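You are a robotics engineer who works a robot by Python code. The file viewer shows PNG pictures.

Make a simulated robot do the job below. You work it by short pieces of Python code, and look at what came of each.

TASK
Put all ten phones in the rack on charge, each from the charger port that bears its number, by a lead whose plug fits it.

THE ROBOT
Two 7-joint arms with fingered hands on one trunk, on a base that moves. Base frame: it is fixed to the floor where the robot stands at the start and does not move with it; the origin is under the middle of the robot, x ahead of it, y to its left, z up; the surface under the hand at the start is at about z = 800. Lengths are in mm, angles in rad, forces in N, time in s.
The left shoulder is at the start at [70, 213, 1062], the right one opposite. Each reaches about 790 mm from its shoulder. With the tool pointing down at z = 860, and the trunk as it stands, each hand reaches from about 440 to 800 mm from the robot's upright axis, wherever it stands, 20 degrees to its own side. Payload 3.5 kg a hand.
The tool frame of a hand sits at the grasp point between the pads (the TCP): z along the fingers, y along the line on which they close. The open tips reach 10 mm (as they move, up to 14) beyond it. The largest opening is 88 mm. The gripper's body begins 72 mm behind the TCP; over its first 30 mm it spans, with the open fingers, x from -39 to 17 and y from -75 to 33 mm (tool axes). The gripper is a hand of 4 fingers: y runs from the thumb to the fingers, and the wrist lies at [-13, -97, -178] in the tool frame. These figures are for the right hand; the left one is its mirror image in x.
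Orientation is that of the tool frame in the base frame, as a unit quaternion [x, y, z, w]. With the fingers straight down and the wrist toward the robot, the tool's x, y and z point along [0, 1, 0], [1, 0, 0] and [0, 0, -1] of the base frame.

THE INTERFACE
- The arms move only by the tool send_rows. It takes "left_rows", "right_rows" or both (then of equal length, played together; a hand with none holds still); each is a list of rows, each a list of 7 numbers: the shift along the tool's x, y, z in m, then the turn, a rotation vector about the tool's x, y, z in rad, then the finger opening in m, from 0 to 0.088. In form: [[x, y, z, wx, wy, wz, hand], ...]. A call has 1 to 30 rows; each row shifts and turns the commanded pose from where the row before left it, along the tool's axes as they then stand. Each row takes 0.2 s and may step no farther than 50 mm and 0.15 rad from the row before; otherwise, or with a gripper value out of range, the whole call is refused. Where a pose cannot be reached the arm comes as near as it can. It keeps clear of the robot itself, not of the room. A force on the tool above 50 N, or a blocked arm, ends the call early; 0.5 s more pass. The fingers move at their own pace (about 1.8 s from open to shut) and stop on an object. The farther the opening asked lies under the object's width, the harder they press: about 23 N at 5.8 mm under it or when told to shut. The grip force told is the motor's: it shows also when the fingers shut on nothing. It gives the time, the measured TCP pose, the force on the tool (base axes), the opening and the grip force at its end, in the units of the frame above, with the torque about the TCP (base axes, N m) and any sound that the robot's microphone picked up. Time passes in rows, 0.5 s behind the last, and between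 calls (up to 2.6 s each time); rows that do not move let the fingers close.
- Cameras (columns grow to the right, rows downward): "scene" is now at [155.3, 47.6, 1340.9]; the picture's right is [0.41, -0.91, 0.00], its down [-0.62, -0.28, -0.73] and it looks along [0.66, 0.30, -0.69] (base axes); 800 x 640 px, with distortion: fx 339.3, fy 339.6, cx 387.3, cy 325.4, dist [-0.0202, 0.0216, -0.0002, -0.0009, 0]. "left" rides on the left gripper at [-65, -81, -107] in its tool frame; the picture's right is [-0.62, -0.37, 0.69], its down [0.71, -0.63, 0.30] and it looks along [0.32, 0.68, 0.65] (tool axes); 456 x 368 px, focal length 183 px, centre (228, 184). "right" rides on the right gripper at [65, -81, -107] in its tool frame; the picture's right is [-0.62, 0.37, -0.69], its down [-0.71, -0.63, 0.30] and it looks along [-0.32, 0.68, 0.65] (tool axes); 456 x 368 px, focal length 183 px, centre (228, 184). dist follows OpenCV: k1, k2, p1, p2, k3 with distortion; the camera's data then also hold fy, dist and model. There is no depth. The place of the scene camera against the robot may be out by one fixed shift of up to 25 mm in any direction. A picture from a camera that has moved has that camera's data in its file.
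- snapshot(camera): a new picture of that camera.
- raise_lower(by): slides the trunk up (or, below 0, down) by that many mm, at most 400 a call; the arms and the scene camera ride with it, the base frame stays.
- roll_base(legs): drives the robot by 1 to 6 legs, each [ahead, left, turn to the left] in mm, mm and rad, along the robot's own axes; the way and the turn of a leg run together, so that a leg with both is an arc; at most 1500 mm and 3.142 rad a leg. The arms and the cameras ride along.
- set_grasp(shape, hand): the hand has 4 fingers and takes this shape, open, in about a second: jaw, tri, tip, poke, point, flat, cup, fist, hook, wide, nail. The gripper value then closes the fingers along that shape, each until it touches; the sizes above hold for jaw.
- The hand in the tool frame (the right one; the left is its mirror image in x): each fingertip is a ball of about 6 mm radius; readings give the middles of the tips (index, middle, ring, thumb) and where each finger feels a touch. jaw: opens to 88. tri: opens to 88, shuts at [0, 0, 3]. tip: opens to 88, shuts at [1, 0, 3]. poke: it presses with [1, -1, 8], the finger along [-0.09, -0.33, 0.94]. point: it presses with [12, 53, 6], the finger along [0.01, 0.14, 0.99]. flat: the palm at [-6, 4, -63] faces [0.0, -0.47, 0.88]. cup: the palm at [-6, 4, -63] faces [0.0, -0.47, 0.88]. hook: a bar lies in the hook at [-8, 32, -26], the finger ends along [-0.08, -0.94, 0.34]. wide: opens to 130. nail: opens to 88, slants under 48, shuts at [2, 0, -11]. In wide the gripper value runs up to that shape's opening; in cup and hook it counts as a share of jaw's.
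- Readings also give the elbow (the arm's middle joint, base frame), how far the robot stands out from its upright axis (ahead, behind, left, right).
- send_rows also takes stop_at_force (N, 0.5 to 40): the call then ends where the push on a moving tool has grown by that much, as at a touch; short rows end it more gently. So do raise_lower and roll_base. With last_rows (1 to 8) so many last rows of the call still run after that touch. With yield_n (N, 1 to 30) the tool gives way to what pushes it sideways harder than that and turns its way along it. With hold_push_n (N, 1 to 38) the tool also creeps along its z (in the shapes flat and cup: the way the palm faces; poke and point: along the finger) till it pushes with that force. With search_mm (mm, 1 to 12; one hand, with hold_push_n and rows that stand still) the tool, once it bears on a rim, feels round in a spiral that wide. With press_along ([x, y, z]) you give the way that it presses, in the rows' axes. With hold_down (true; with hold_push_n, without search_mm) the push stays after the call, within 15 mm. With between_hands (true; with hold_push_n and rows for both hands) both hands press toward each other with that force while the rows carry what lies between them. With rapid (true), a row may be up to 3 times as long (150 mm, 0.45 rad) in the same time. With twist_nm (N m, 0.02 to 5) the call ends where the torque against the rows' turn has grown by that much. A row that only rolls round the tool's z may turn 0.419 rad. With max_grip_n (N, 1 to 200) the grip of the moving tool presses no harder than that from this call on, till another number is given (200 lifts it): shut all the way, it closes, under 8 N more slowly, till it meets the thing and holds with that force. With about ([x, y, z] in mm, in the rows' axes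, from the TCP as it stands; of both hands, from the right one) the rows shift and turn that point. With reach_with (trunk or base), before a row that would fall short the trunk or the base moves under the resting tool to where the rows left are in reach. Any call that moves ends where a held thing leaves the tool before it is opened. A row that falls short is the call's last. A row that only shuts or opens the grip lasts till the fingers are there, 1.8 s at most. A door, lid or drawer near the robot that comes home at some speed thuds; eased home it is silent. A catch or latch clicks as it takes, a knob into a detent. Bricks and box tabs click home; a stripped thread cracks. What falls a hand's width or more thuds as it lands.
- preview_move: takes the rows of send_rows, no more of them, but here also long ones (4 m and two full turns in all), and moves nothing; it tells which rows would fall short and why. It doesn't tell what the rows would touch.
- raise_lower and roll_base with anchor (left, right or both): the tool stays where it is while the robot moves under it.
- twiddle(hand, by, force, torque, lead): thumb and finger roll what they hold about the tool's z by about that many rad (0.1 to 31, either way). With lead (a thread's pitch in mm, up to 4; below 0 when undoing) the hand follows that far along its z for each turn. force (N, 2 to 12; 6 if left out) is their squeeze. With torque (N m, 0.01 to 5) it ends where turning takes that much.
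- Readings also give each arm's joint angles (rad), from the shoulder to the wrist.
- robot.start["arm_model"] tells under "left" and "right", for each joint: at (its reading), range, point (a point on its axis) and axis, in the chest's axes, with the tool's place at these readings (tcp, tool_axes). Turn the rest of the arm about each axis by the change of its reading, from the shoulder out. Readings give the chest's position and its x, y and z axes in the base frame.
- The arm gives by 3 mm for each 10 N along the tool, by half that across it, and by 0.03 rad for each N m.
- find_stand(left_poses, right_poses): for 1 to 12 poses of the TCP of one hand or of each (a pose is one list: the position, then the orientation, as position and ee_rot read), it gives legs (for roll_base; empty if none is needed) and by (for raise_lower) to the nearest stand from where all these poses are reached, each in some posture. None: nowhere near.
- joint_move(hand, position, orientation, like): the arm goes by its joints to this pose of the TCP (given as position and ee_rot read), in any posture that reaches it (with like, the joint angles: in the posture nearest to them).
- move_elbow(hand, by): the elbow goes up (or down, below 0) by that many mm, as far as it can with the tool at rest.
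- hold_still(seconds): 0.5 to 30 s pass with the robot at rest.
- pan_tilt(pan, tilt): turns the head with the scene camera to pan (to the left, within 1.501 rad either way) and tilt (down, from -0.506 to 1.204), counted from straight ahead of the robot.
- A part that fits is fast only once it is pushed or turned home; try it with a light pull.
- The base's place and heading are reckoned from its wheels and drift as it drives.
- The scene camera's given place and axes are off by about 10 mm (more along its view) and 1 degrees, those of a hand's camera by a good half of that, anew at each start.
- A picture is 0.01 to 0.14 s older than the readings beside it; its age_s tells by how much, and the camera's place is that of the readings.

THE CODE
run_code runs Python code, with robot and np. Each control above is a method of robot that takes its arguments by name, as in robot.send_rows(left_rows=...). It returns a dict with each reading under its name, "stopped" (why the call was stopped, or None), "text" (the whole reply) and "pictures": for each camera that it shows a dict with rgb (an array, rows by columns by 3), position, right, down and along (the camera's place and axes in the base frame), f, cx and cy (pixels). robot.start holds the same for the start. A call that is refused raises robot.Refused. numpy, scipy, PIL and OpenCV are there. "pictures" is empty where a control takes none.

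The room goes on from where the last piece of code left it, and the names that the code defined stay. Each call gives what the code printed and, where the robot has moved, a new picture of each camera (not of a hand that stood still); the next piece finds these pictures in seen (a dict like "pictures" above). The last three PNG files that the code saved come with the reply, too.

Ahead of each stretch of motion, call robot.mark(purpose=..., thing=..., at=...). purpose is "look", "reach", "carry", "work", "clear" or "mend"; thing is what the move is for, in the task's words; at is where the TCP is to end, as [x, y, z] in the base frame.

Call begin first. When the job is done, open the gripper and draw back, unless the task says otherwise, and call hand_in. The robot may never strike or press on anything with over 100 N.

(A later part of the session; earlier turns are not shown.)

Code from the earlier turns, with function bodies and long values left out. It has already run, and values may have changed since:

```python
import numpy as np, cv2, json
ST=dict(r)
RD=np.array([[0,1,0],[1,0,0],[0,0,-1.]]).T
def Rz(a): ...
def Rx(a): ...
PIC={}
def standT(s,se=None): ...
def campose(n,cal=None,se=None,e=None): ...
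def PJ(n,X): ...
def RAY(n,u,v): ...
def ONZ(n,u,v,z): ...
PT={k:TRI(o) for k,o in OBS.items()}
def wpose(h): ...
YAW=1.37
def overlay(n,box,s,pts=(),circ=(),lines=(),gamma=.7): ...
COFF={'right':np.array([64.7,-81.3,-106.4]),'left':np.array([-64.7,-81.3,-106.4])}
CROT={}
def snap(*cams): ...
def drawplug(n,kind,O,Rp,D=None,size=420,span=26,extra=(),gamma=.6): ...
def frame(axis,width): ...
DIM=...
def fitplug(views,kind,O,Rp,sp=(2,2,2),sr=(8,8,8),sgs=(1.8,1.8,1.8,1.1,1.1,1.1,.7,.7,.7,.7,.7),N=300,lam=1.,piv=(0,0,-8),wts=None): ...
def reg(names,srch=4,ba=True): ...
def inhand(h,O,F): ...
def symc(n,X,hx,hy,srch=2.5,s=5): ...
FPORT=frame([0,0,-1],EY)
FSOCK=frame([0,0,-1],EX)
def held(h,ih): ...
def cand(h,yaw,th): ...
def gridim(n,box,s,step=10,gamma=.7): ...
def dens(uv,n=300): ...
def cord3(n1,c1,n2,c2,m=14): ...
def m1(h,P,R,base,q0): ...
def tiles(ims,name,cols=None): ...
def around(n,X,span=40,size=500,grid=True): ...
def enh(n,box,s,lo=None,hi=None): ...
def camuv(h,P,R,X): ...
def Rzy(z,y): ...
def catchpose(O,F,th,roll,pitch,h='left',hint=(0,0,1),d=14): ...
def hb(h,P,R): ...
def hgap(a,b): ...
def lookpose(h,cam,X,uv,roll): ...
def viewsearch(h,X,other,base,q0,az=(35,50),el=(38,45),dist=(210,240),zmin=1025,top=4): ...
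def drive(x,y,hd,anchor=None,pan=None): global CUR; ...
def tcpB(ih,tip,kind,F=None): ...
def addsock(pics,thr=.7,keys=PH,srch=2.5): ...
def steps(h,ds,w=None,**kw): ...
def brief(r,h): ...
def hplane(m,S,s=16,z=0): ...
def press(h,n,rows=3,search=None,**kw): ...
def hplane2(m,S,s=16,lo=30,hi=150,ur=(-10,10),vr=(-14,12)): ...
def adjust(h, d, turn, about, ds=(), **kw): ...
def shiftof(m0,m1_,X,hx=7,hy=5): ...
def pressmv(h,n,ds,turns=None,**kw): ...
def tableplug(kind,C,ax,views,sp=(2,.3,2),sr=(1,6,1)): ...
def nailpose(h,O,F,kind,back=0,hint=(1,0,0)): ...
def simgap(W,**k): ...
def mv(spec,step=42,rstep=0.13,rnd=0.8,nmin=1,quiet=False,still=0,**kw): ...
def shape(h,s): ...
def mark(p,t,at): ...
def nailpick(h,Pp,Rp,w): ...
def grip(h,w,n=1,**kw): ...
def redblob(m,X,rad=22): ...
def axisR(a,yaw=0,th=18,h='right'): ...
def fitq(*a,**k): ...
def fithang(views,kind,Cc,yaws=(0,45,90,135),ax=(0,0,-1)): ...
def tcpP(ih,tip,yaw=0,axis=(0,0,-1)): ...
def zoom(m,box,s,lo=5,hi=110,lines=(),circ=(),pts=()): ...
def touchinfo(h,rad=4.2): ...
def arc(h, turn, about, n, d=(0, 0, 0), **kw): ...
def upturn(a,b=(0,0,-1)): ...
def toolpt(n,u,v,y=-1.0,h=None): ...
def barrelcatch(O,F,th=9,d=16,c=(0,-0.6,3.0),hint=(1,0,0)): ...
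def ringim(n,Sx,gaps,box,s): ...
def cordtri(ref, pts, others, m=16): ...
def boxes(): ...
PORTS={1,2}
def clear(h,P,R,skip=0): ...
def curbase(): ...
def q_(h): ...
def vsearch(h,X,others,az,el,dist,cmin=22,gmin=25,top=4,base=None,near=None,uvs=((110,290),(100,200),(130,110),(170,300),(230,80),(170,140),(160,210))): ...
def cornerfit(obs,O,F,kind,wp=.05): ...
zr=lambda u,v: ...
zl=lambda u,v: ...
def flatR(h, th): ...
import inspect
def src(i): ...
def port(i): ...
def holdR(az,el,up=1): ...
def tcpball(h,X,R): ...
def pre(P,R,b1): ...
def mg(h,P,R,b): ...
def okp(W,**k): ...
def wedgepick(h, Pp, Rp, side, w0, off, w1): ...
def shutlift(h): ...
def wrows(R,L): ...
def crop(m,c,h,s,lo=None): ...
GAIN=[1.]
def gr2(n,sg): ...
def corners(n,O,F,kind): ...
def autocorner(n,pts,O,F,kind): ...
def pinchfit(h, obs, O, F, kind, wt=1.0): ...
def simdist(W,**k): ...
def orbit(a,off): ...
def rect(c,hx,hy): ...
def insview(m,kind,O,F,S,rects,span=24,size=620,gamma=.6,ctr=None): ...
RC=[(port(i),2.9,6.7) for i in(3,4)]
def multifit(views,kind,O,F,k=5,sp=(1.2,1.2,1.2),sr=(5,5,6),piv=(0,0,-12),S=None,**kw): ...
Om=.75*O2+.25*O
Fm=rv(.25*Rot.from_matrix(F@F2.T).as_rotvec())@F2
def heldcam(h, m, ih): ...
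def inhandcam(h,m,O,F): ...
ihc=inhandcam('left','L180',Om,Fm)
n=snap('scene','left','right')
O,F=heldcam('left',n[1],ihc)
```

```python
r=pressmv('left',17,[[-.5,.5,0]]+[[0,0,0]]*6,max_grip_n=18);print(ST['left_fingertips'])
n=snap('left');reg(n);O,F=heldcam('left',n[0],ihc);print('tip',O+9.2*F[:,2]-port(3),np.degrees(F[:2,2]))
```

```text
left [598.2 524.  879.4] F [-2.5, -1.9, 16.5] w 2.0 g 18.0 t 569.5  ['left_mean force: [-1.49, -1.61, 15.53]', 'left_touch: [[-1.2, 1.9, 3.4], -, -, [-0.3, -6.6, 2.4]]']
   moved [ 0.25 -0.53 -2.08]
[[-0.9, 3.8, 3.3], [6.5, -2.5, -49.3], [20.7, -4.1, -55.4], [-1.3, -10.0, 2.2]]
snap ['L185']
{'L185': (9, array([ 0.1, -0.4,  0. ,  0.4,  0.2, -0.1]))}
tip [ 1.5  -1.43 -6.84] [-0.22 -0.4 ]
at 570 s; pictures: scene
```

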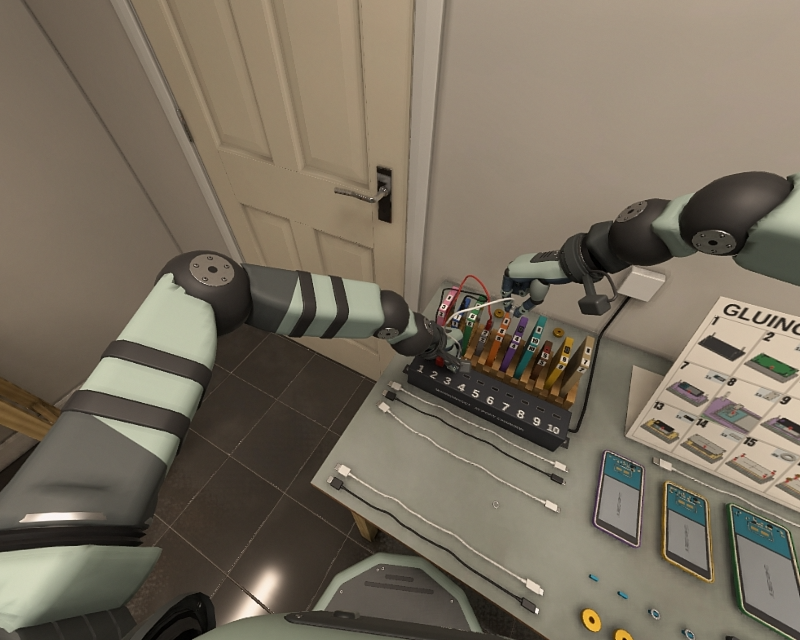

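```python
r=pressmv('left',17,[[-1.2,1.1,0],[-1.0,1.0,0]]+[[0,0,0]]*5);print(ST['left_fingertips'])
n=snap('scene','left','right');reg(n);O,F=heldcam('left',n[1],ihc);print('tip',O+9.2*F[:,2]-port(3),np.degrees(F[:2,2]))
Oq,Fq=port(3)+[0,0,.3],FPORT
tiles([insview(m,'A',Oq,Fq,port(3),[],20,500,ctr=port(3)+[0,0,10]) for m in n],'a.png')
```

```text
left [598.2 525.7 875.7] F [1.7, -2.6, 15.2] w 1.9 g 17.8 t 571.1  ['left_mean force: [0.91, -2.62, 14.29]', 'left_touch: [[-1.0, 1.8, 3.1], -, -, [-1.6, -5.8, 2.2]]', 'heard: snap']
   moved [ 0.1   1.73 -3.8 ]
[[-0.8, 5.0, 3.5], [6.5, -2.5, -49.3], [21.4, -4.1, -55.5], [-1.9, -9.5, 1.6]]
snap ['S130', 'L186', 'R203']
{'S130': (19, array([-0.4, -0.1,  0.1,  0.5, -2.2,  0.5])), 'L186': (8, array([ 0.1, -0.7, -0.3,  0.3, -0. , -0.7])), 'R203': (8, array([-0.6,  0.4, -0.7, -0.9, -1.3, -0.2]))}
tip [  0.49  -0.1  -10.56] [ 0.01 -0.45]
at 571 s; pictures: scene, left, a.png
```

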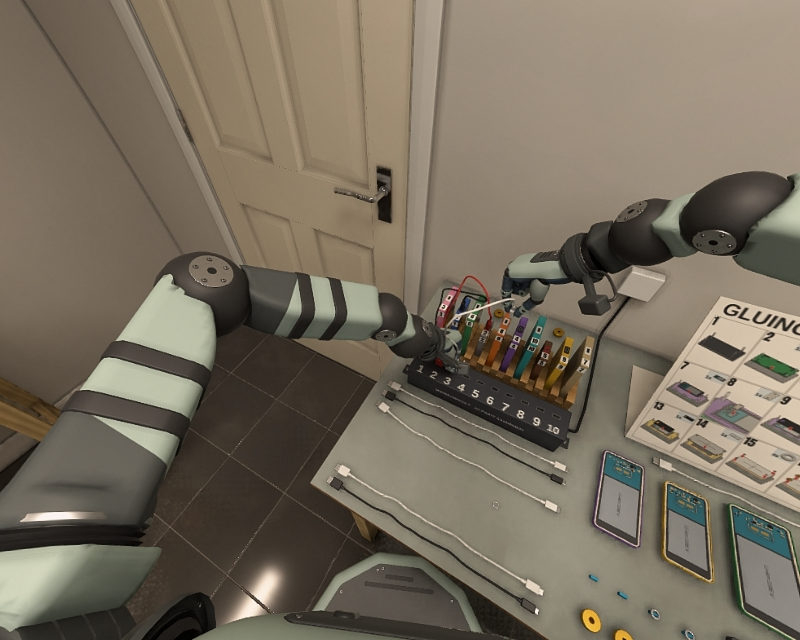

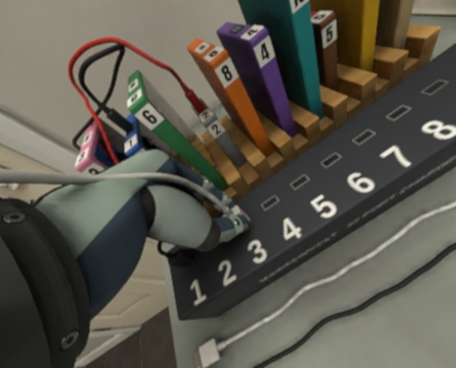

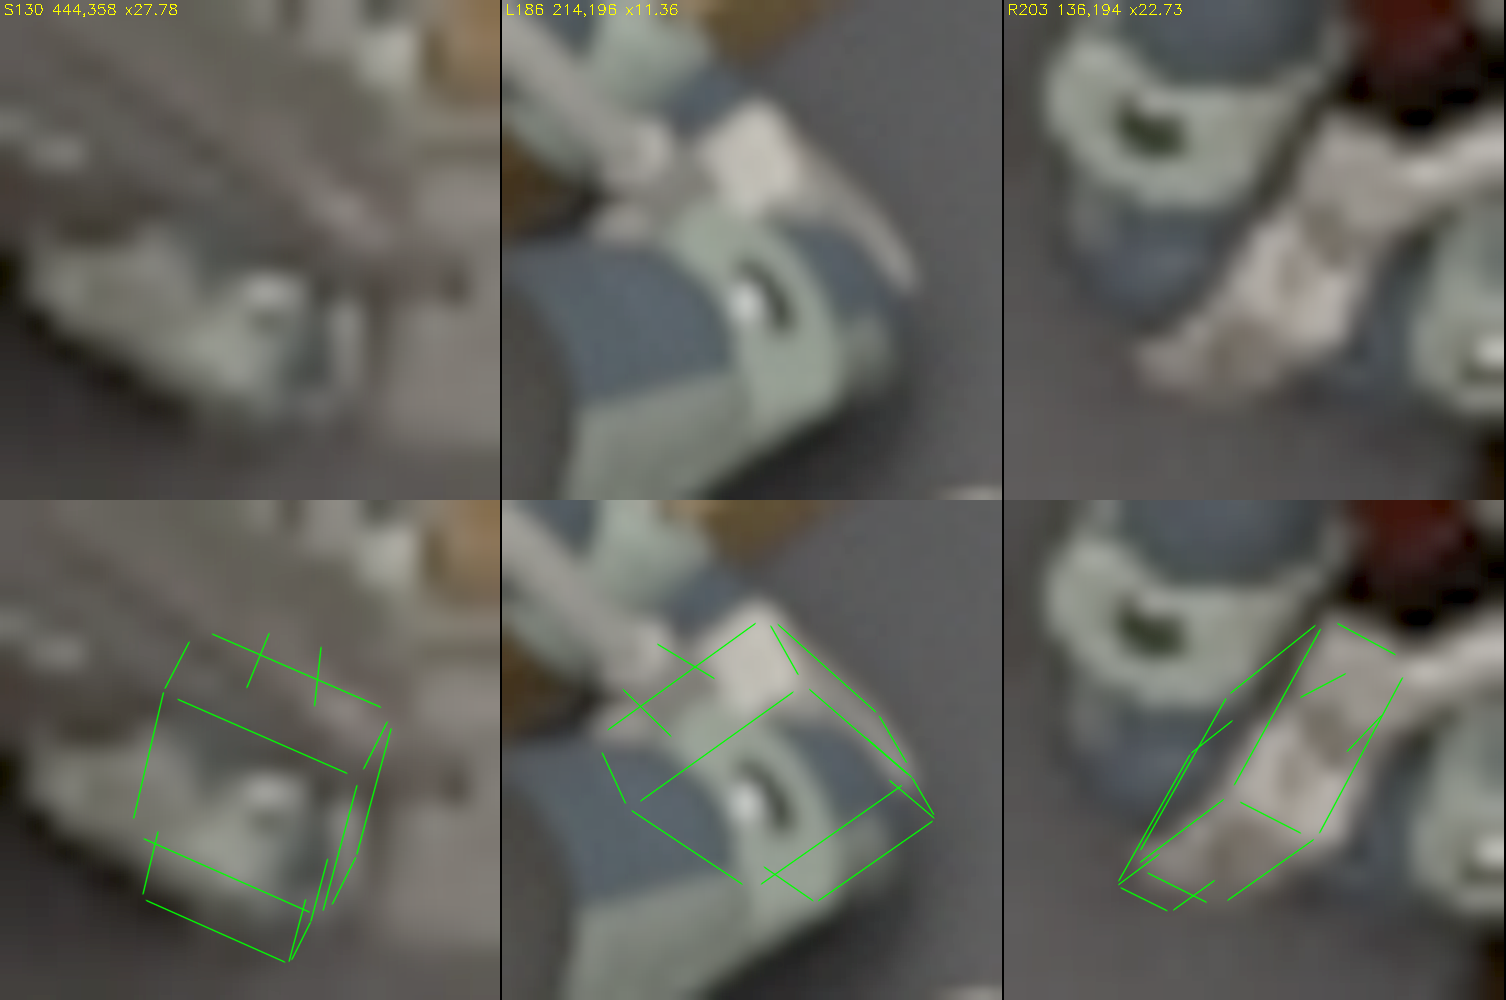

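```python
r=steps('left',[[1.3,-1.2,5],[1,-1,4],[0,0,3.5],[0,0,0],[0,0,0],[0,0,0]])
PORTS.add(3)
n=snap('scene','right');reg(n);P,R=wpose('right');print(ST['right_fingertips'],ST['right_touch'])
tiles([around(n[0],P+R@[0,0,8],25,600),crop(n[1],(214,220),24,13),overlay(n[1],(190,196,238,244),13)],'a.png')
```

```text
left [597.2 526.4 877.1] F [1.6, -2.2, -1.7] w 1.7 g 18.4 t 572.4  ['left_mean force: [1.26, -2.33, -1.16]', 'left_touch: [[-0.7, 1.3, 3.2], -, -, [-1.0, -6.4, 2.4]]']
   moved [0.25 0.87 1.73]
snap ['S131', 'R204']
{'S131': (20, array([-0.3, -0.1,  0.1,  0.5, -2.2,  0.4])), 'R204': (9, array([-0.1,  0.5, -0.2, -0.7, -0.5, -0.6]))}
[[1.1, 6.2, 4.5], [-6.7, -2.0, -48.9], [-21.4, -3.5, -55.3], [0.1, -7.8, 1.3]] [[0.8, 3.1, 2.7], None, None, [0.5, -4.2, 2.8]]
at 572 s; pictures: scene, a.png
```

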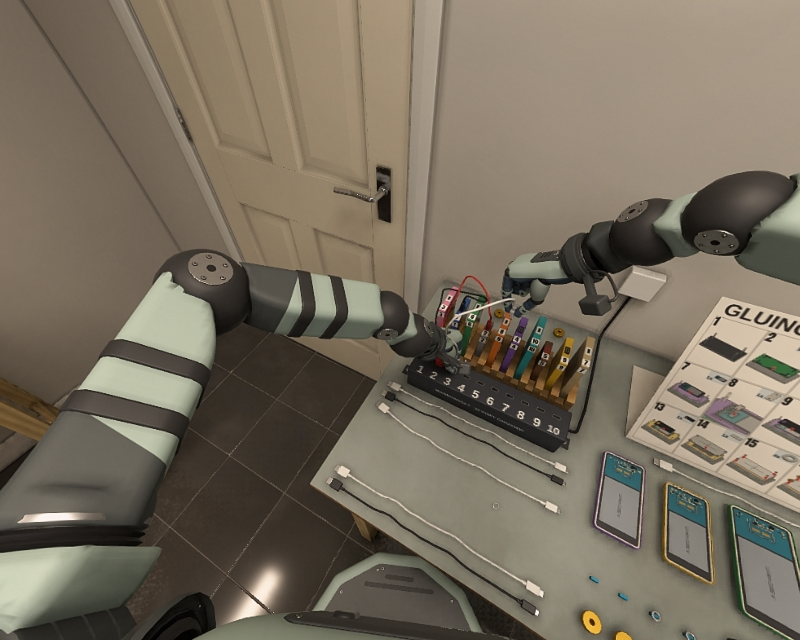

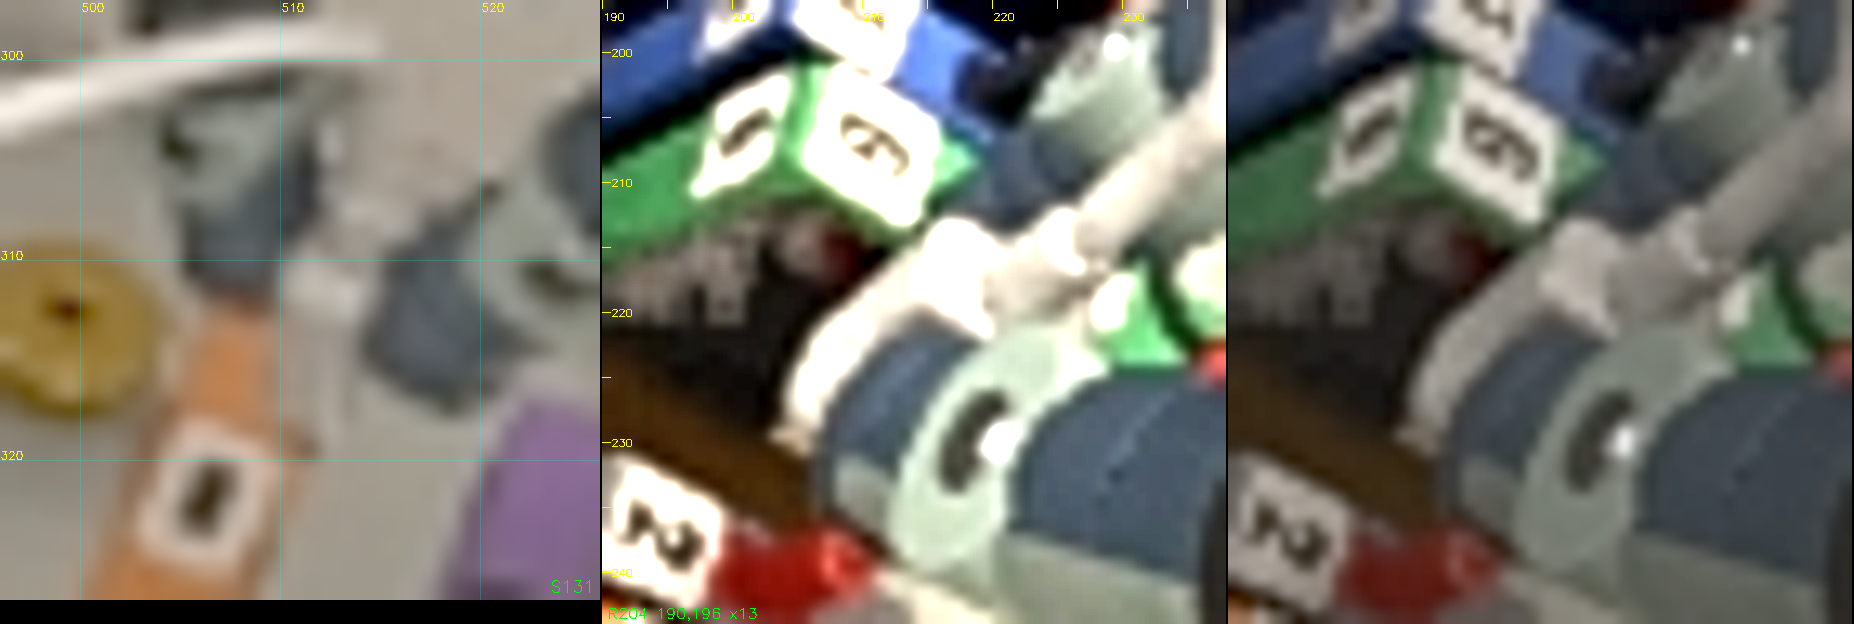

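```python
f0=frame([-.3,0,.95],[-.95,0,-.3]);O0=P+R@(np.array([.5,-.5,3.5])+13*f0[:,2])
obs=[('R204',(-1,-1,1),(216.7,212.2)),('R204',(-1,1,1),(213.8,217.5)),('R204',(-1,-1,0),(206.3,221)),('R204',(-1,1,0),(204,227.8)),('S131',(-1,0,1),(511.3,312.5)),('S131',(-1,0,0),(510.5,319))]
print(corners('R204',O0,R@f0,'C'))
O,F=pinchfit('right',obs,O0,R@f0,'C');ihB=inhand('right',O,F);print('pinch',ihB[0]-13*ihB[1][:,2])
def tcpS(h,ih,tip,kind):
    o,f=ih;c=[FSOCK*np.array([s,s,1])@f.T for s in(1,-1)];R=min(c,key=lambda R:R[1,1]*(1 if h=='left' else -1))
    return tip-FSOCK[:,2]*DIM[kind]['l']-R@o,R
S=PT['pink'].copy();Pt,Rt=tcpS('right',ihB,S+[0,0,7],'C');print(Pt,Rt.T,m1('right',Pt,Rt,curbase(),q_('right')),m1('right',Pt-[0,0,14],Rt,curbase(),q_('right')))
res=vsearch('left',S+[0,0,5],[('right',Pt,Rt),('right',Pt+[-20,-30,40],Rt)],az=(-75,-55,-35,-15),el=(20,32,45),dist=(120,150,180),cmin=30,gmin=28,near=(np.array([560,640,1000.]),Rz(10)@Rx(-20)@RD),top=6)
tiles([drawplug(m,'C',O,F,size=400,span=22,gamma=.7) for m in n],'a.png')
```

```text
{(1, 1, 1): [226.9, 225.2], (1, 1, 0): [216.0, 233.2], (1, -1, 1): [229.8, 219.0], (1, -1, 0): [219.0, 227.4], (-1, 1, 1): [214.4, 216.5], (-1, 1, 0): [204.6, 225.4], (-1, -1, 1): [217.7, 210.5], (-1, -1, 0): [207.9, 219.7]}
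rms 0.45 tips in plug [[0.3, -7.3, -13.2], [0.6, 6.9, -15.4]]
in hand right [-3.29 -1.65 16.68] axis [-0.3  -0.04  0.95] width [-0.95  0.11 -0.3 ]
pinch [ 0.63 -1.14  4.29]
[686.71 587.01 994.79] [[-0.95  0.07  0.3 ]
 [ 0.09  1.    0.04]
 [-0.3   0.06 -0.95]] 0.61 0.6
139 m 0.48 clear 64 gap 35 [-35, 45, 120, (326, 110), -60] [672. 668. 921.] z [-0.09 -0.36 -0.93] y [ 0.98  0.15 -0.16]
139 m 0.58 clear 59 gap 34 [-15, 45, 120, (326, 110), -45] [662. 672. 933.] z [ 0.03 -0.21 -0.98] y [ 0.95  0.32 -0.04]
139 m 0.63 clear 33 gap 32 [-15, 45, 120, (286, 140), -45] [666. 637. 923.] z [ 0.05 -0.46 -0.89] y [ 0.95  0.29 -0.1 ]
140 m 0.72 clear 58 gap 50 [-15, 32, 120, (326, 110), -45] [671. 670. 924.] z [ 0.24 -0.27 -0.93] y [0.93 0.33 0.15]
140 m 0.62 clear 56 gap 53 [-35, 32, 120, (326, 110), -60] [682. 661. 909.] z [ 0.08 -0.48 -0.87] y [0.99 0.14 0.01]
141 m 0.69 clear 40 gap 29 [-15, 32, 120, (286, 140), -30] [687. 644. 928.] z [ 0.23 -0.36 -0.91] y [0.97 0.13 0.19]
at 572 s; pictures: a.png
```

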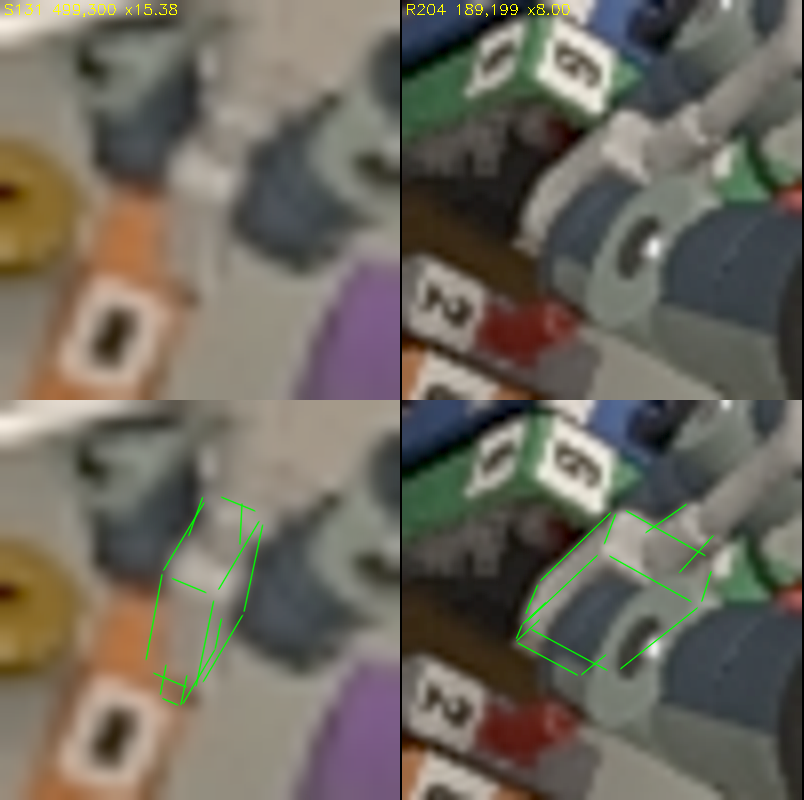

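```python
Pl,Rl=res[4]
mark('clear','charger plug in port 3',Pl)
r=steps('left',[[0,-1,-1],[0,0,0],[0,0,0]],w=20)
P,R=wpose('left');P2,R2=wpose('right')
Pt,Rt=tcpS('right',ihB,S+[0,0,9],'C')
W={'left':[(P-35*R[:,2],R,22,18),(np.array([568,575,970.]),R,22),(np.array([580,655,975.]),Rl,22),(Pl,Rl,22)],
   'right':[(P2+[3,3,3],R2,0,1.2),(np.array([655,525,1060.]),Rt,0,22),(Pt+[-10,-3,34],Rt,0,22),(Pt,Rt,0,12)]}
simgap(W,step=34)
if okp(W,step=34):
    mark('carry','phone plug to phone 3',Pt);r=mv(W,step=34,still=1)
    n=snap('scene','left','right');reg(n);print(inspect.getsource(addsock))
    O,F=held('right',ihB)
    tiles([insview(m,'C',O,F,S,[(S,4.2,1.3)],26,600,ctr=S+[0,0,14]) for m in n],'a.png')
```

```text
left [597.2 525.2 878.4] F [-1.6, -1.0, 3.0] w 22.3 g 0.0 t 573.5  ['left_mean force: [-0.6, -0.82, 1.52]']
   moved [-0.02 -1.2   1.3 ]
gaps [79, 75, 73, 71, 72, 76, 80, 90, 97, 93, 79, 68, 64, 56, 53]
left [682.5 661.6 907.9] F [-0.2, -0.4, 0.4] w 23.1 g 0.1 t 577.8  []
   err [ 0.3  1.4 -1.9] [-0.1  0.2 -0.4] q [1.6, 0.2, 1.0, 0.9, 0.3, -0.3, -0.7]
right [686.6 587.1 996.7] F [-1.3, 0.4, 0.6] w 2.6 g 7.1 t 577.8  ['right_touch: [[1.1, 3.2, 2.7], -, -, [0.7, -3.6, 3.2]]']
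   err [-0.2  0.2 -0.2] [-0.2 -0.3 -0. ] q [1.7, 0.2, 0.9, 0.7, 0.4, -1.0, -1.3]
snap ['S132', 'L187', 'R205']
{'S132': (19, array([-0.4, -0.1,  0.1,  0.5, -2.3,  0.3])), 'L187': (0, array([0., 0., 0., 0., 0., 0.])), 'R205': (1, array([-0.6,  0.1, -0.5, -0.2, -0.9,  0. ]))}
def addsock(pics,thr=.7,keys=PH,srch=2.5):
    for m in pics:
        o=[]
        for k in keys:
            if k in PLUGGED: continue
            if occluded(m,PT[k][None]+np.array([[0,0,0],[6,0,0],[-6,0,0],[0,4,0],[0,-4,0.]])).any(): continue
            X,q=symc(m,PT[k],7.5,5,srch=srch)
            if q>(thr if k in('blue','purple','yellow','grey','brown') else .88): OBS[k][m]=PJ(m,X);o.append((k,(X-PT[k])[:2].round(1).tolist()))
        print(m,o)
at 578 s; pictures: scene, right, left, a.png
```

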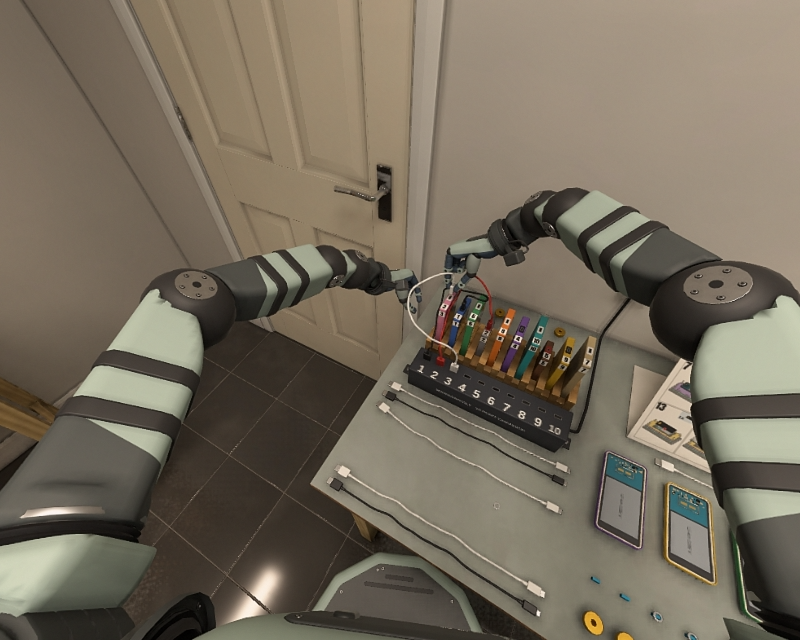

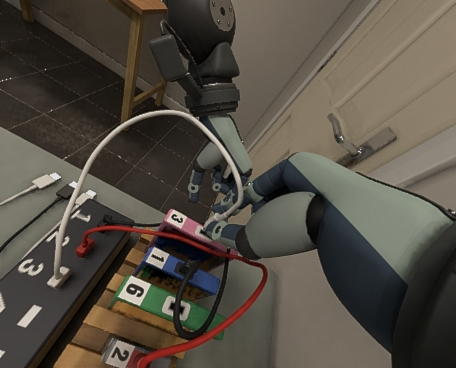

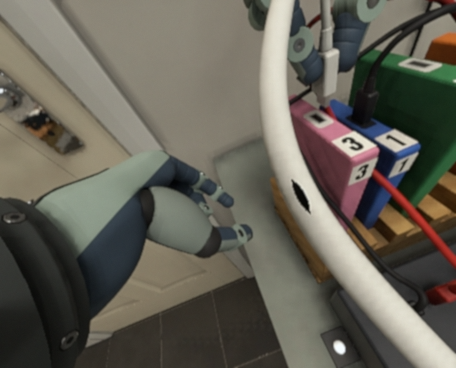

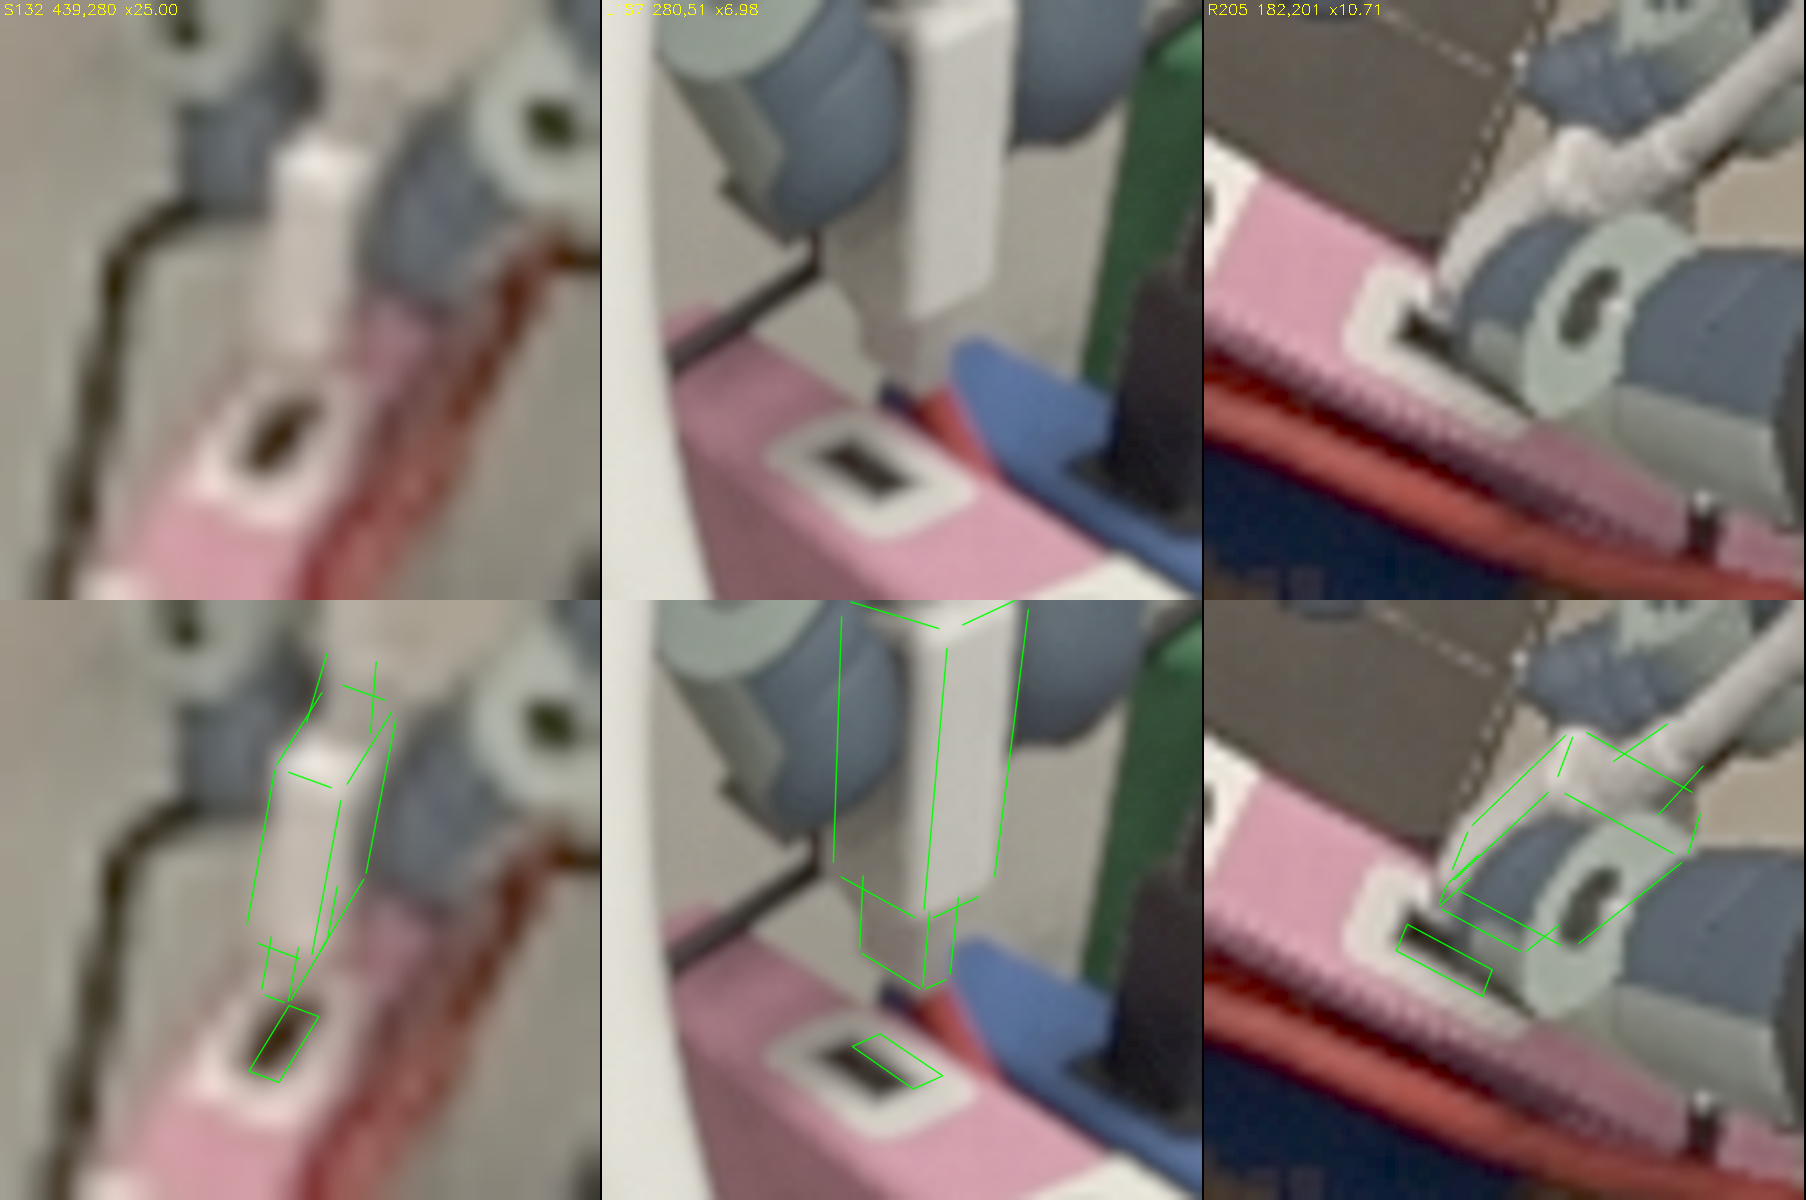

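```python
def tie(n,S,uv=None,srch=4):
    if uv is None:
        X,q=symc(n,S,7.5,5,srch=srch)
        if X is None or q<.6: print(n,'no tie',q);return
    else: X=ONZ(n,*uv,S[2]);q=0
    o,d=RAY(n,*PJ(n,X));d=d/np.linalg.norm(d);v=S-X;v-=d*(v@d);Rs,ts=standT(PIC[n]['stand'])
    PIC[n]['e']=PIC[n]['e'].copy();PIC[n]['e'][:3]+=PIC[n]['R'].T@Rs.T@v;print(n,'tied',v.round(1),'q %.2f'%q,PJ(n,S).round(1))
tie('S132',S);tie('L187',S);tie('R205',S,PJ('R205',S)+[-.4,-.2])
GAIN[0]=2;O,F=multifit(n,'C',O+[0,1,0],F,S=S,sp=(1.2,1.2,1.2),sr=(3,3,5))
tiles([insview(m,'C',O,F,S,[(S,4.2,1.3)],22,600,ctr=S+[0,0,16]) for m in n],'a.png')
```

```text
S132 tied [-0.6 -0.5 -0.7] q 0.67 [450.3 297.2]
L187 no tie 0
R205 tied [ 0.4 -0.   0.1] q 0.00 [204.  234.4]
208.3 tip [0.2 0.7 8.6] tilt [1.8 0. ] yaw 0.0
206.6 tip [-0.2  0.5  8.3] tilt [ 0.3 -1.7] yaw 2.8
206.1 tip [0.  0.2 8.2] tilt [ 0.5 -2.4] yaw 2.4
205.5 tip [-0.2  0.5  8.3] tilt [ 0.1 -1.6] yaw 2.3
at 578 s; pictures: a.png
```

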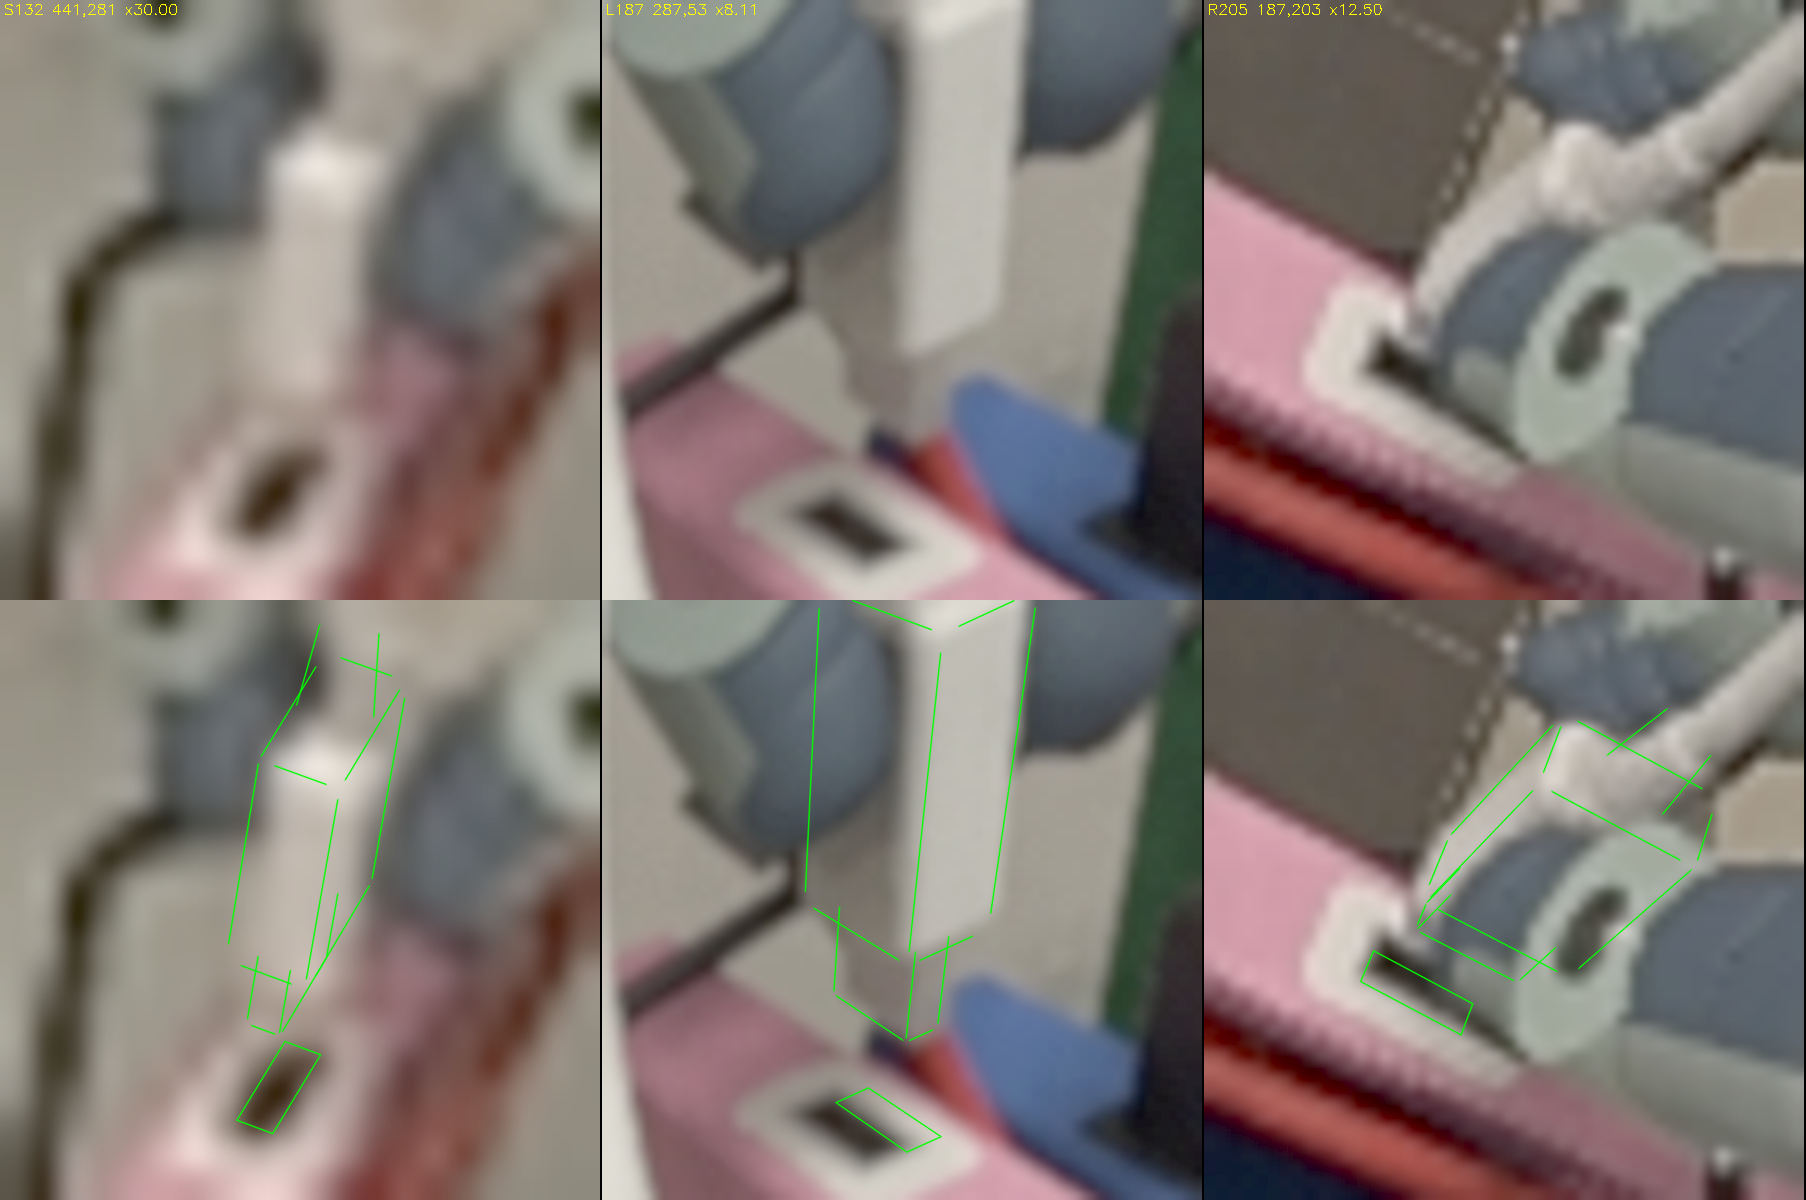

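```python
tie('L187',S,(318.2,118.1))
O,F=multifit(n,'C',O+[-.5,-1.3,0],F,k=6,S=S,sp=(1.5,1.5,1.2),sr=(3,3,5))
tiles([insview(m,'C',O,F,S,[(S,4.2,1.3)],22,600,ctr=S+[0,0,16]) for m in n],'a.png')
```

```text
L187 tied [-0.9 -1.8  0.4] q 0.00 [318.2 118.1]
219.3 tip [-1.9 -0.9  9. ] tilt [-0.5 -1.3] yaw -1.8
218.8 tip [-1.9 -0.9  9.1] tilt [-0.5 -1.3] yaw -1.7
218.3 tip [-1.9 -0.9  9. ] tilt [-0.5 -1.3] yaw -1.5
216.3 tip [-1.6 -0.7  9.2] tilt [1.  0.2] yaw -1.6
at 578 s; pictures: a.png
```

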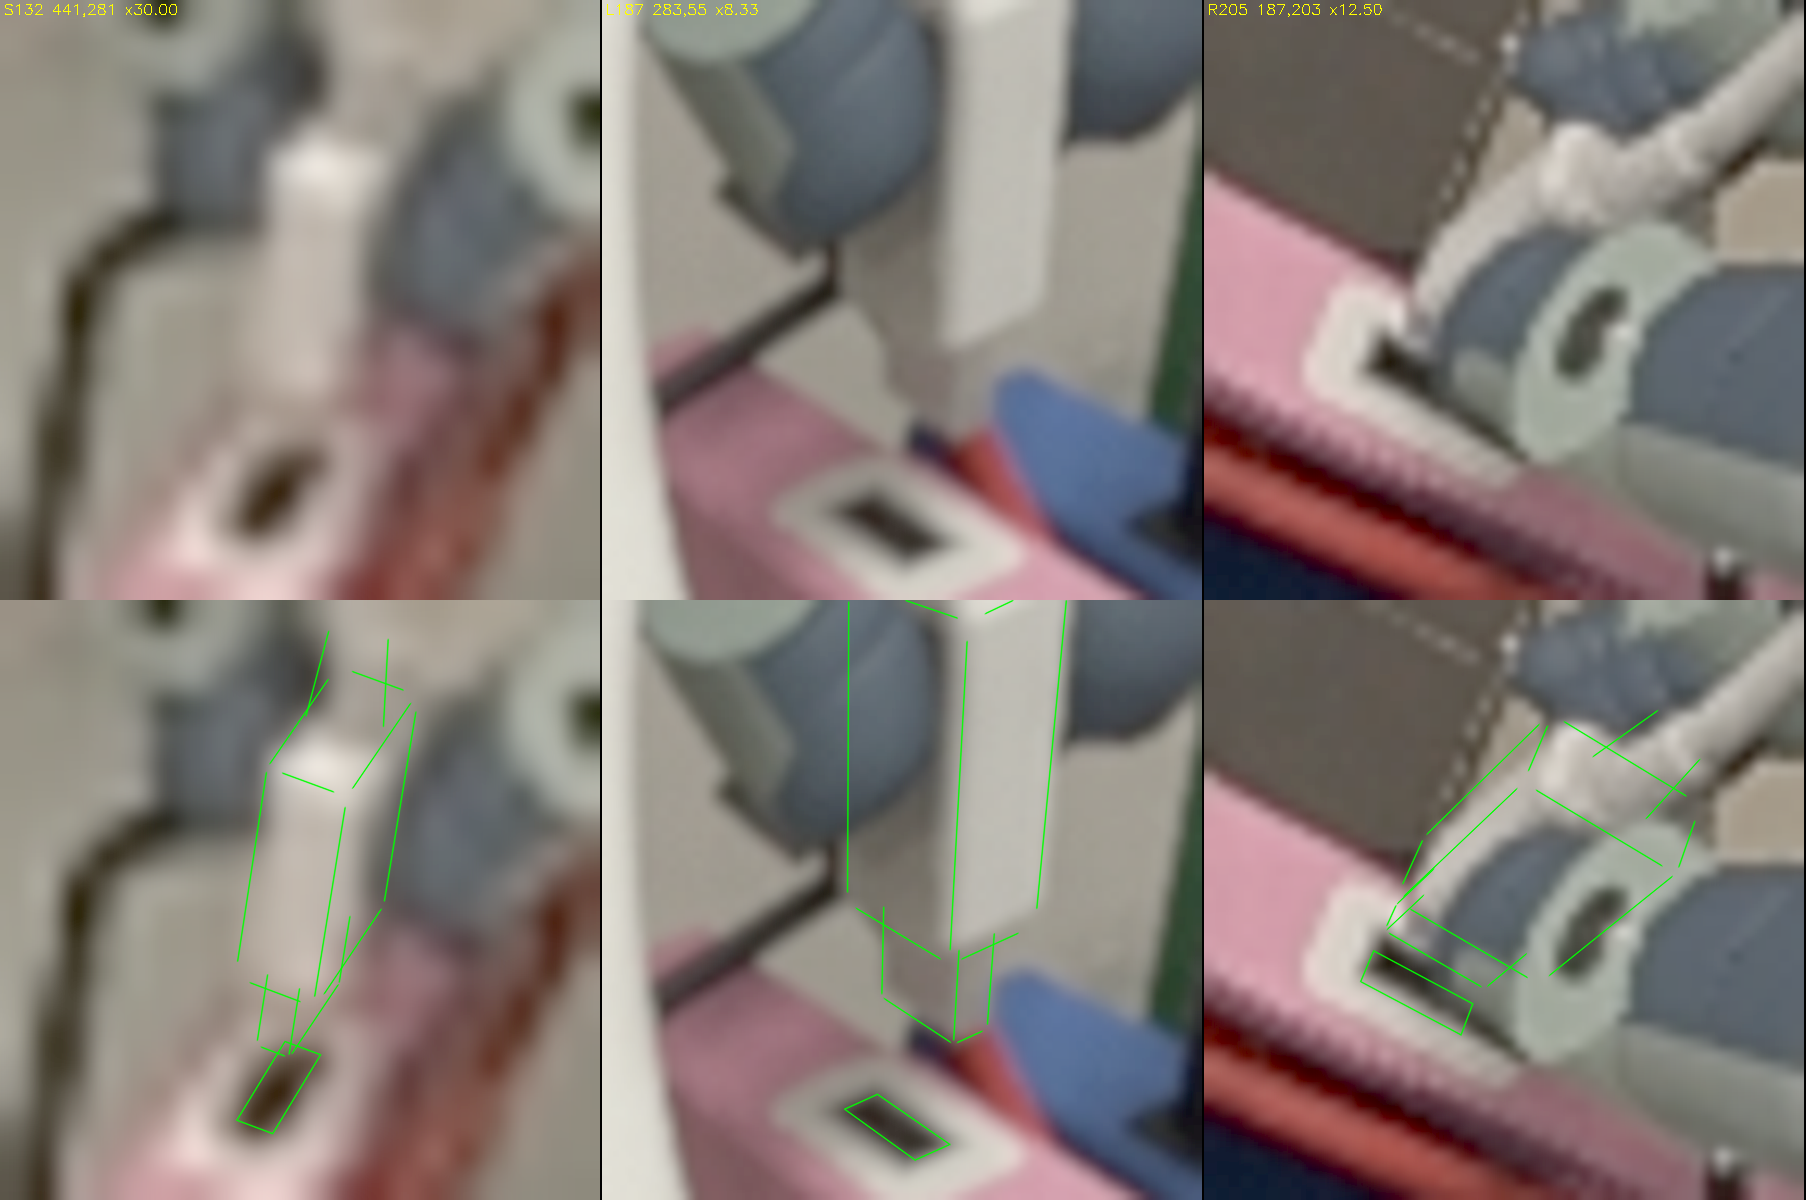

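```python
obs=[('R205',(-1,-1,1),(216.8,212.8)),('R205',(-1,1,1),(214,218)),('R205',(-1,-1,0),(206.4,222)),('R205',(-1,1,0),(204,228.2)),
 ('L187',(-1,-1,0),(323.9,97)),('L187',(-1,1,0),(335.9,91.4)),('L187',(-1,-1,1),(325.6,59)),('L187',(-1,1,1),(338.9,55.4)),('L187',(1,-1,0),(312.2,89.8))]
O2,F2=cornerfit(obs,O,F,'C',wp=.08)
def rep(O,F,kind,S): print('tip',(O+DIM[kind]['l']*F[:,2]-S).round(2),'tilt',np.degrees(F[:2,2]).round(1),'yaw %.1f'%((np.degrees(np.arctan2(F[1,0],F[0,0]))-YAW+45)%90-45))
rep(O2,F2,'C',S);o,f=inhand('right',O2,F2);print('pinch',o-13*f[:,2])
O3,F3=fitplug(n,'C',O2,F2,sp=(.5,.5,.5),sr=(2,2,3),piv=(0,0,-10),sgs=(1.1,1.1,.7,.7,.7,.7));rep(O3,F3,'C',S)
tiles([insview(m,'C',O3,F3,S,[(S,4.2,1.3)],22,600,ctr=S+[0,0,16]) for m in n],'a.png')
```

```text
rms 1.32
tip [ 0.44 -2.5   9.07] tilt [ 4.  -5.3] yaw -3.4
in hand right [-3.7  -3.77 16.3 ] axis [-0.37 -0.12  0.92] width [-0.93  0.06 -0.37]
pinch [ 1.13 -2.16  4.34]
fit C score 208.9 shift [-0.26 -0.    0.09] turn [ 2.8  -2.28 -2.98]
tip [-0.46 -1.69  8.87] tilt [ 1.7 -2.5] yaw -0.6
at 578 s; pictures: a.png
```

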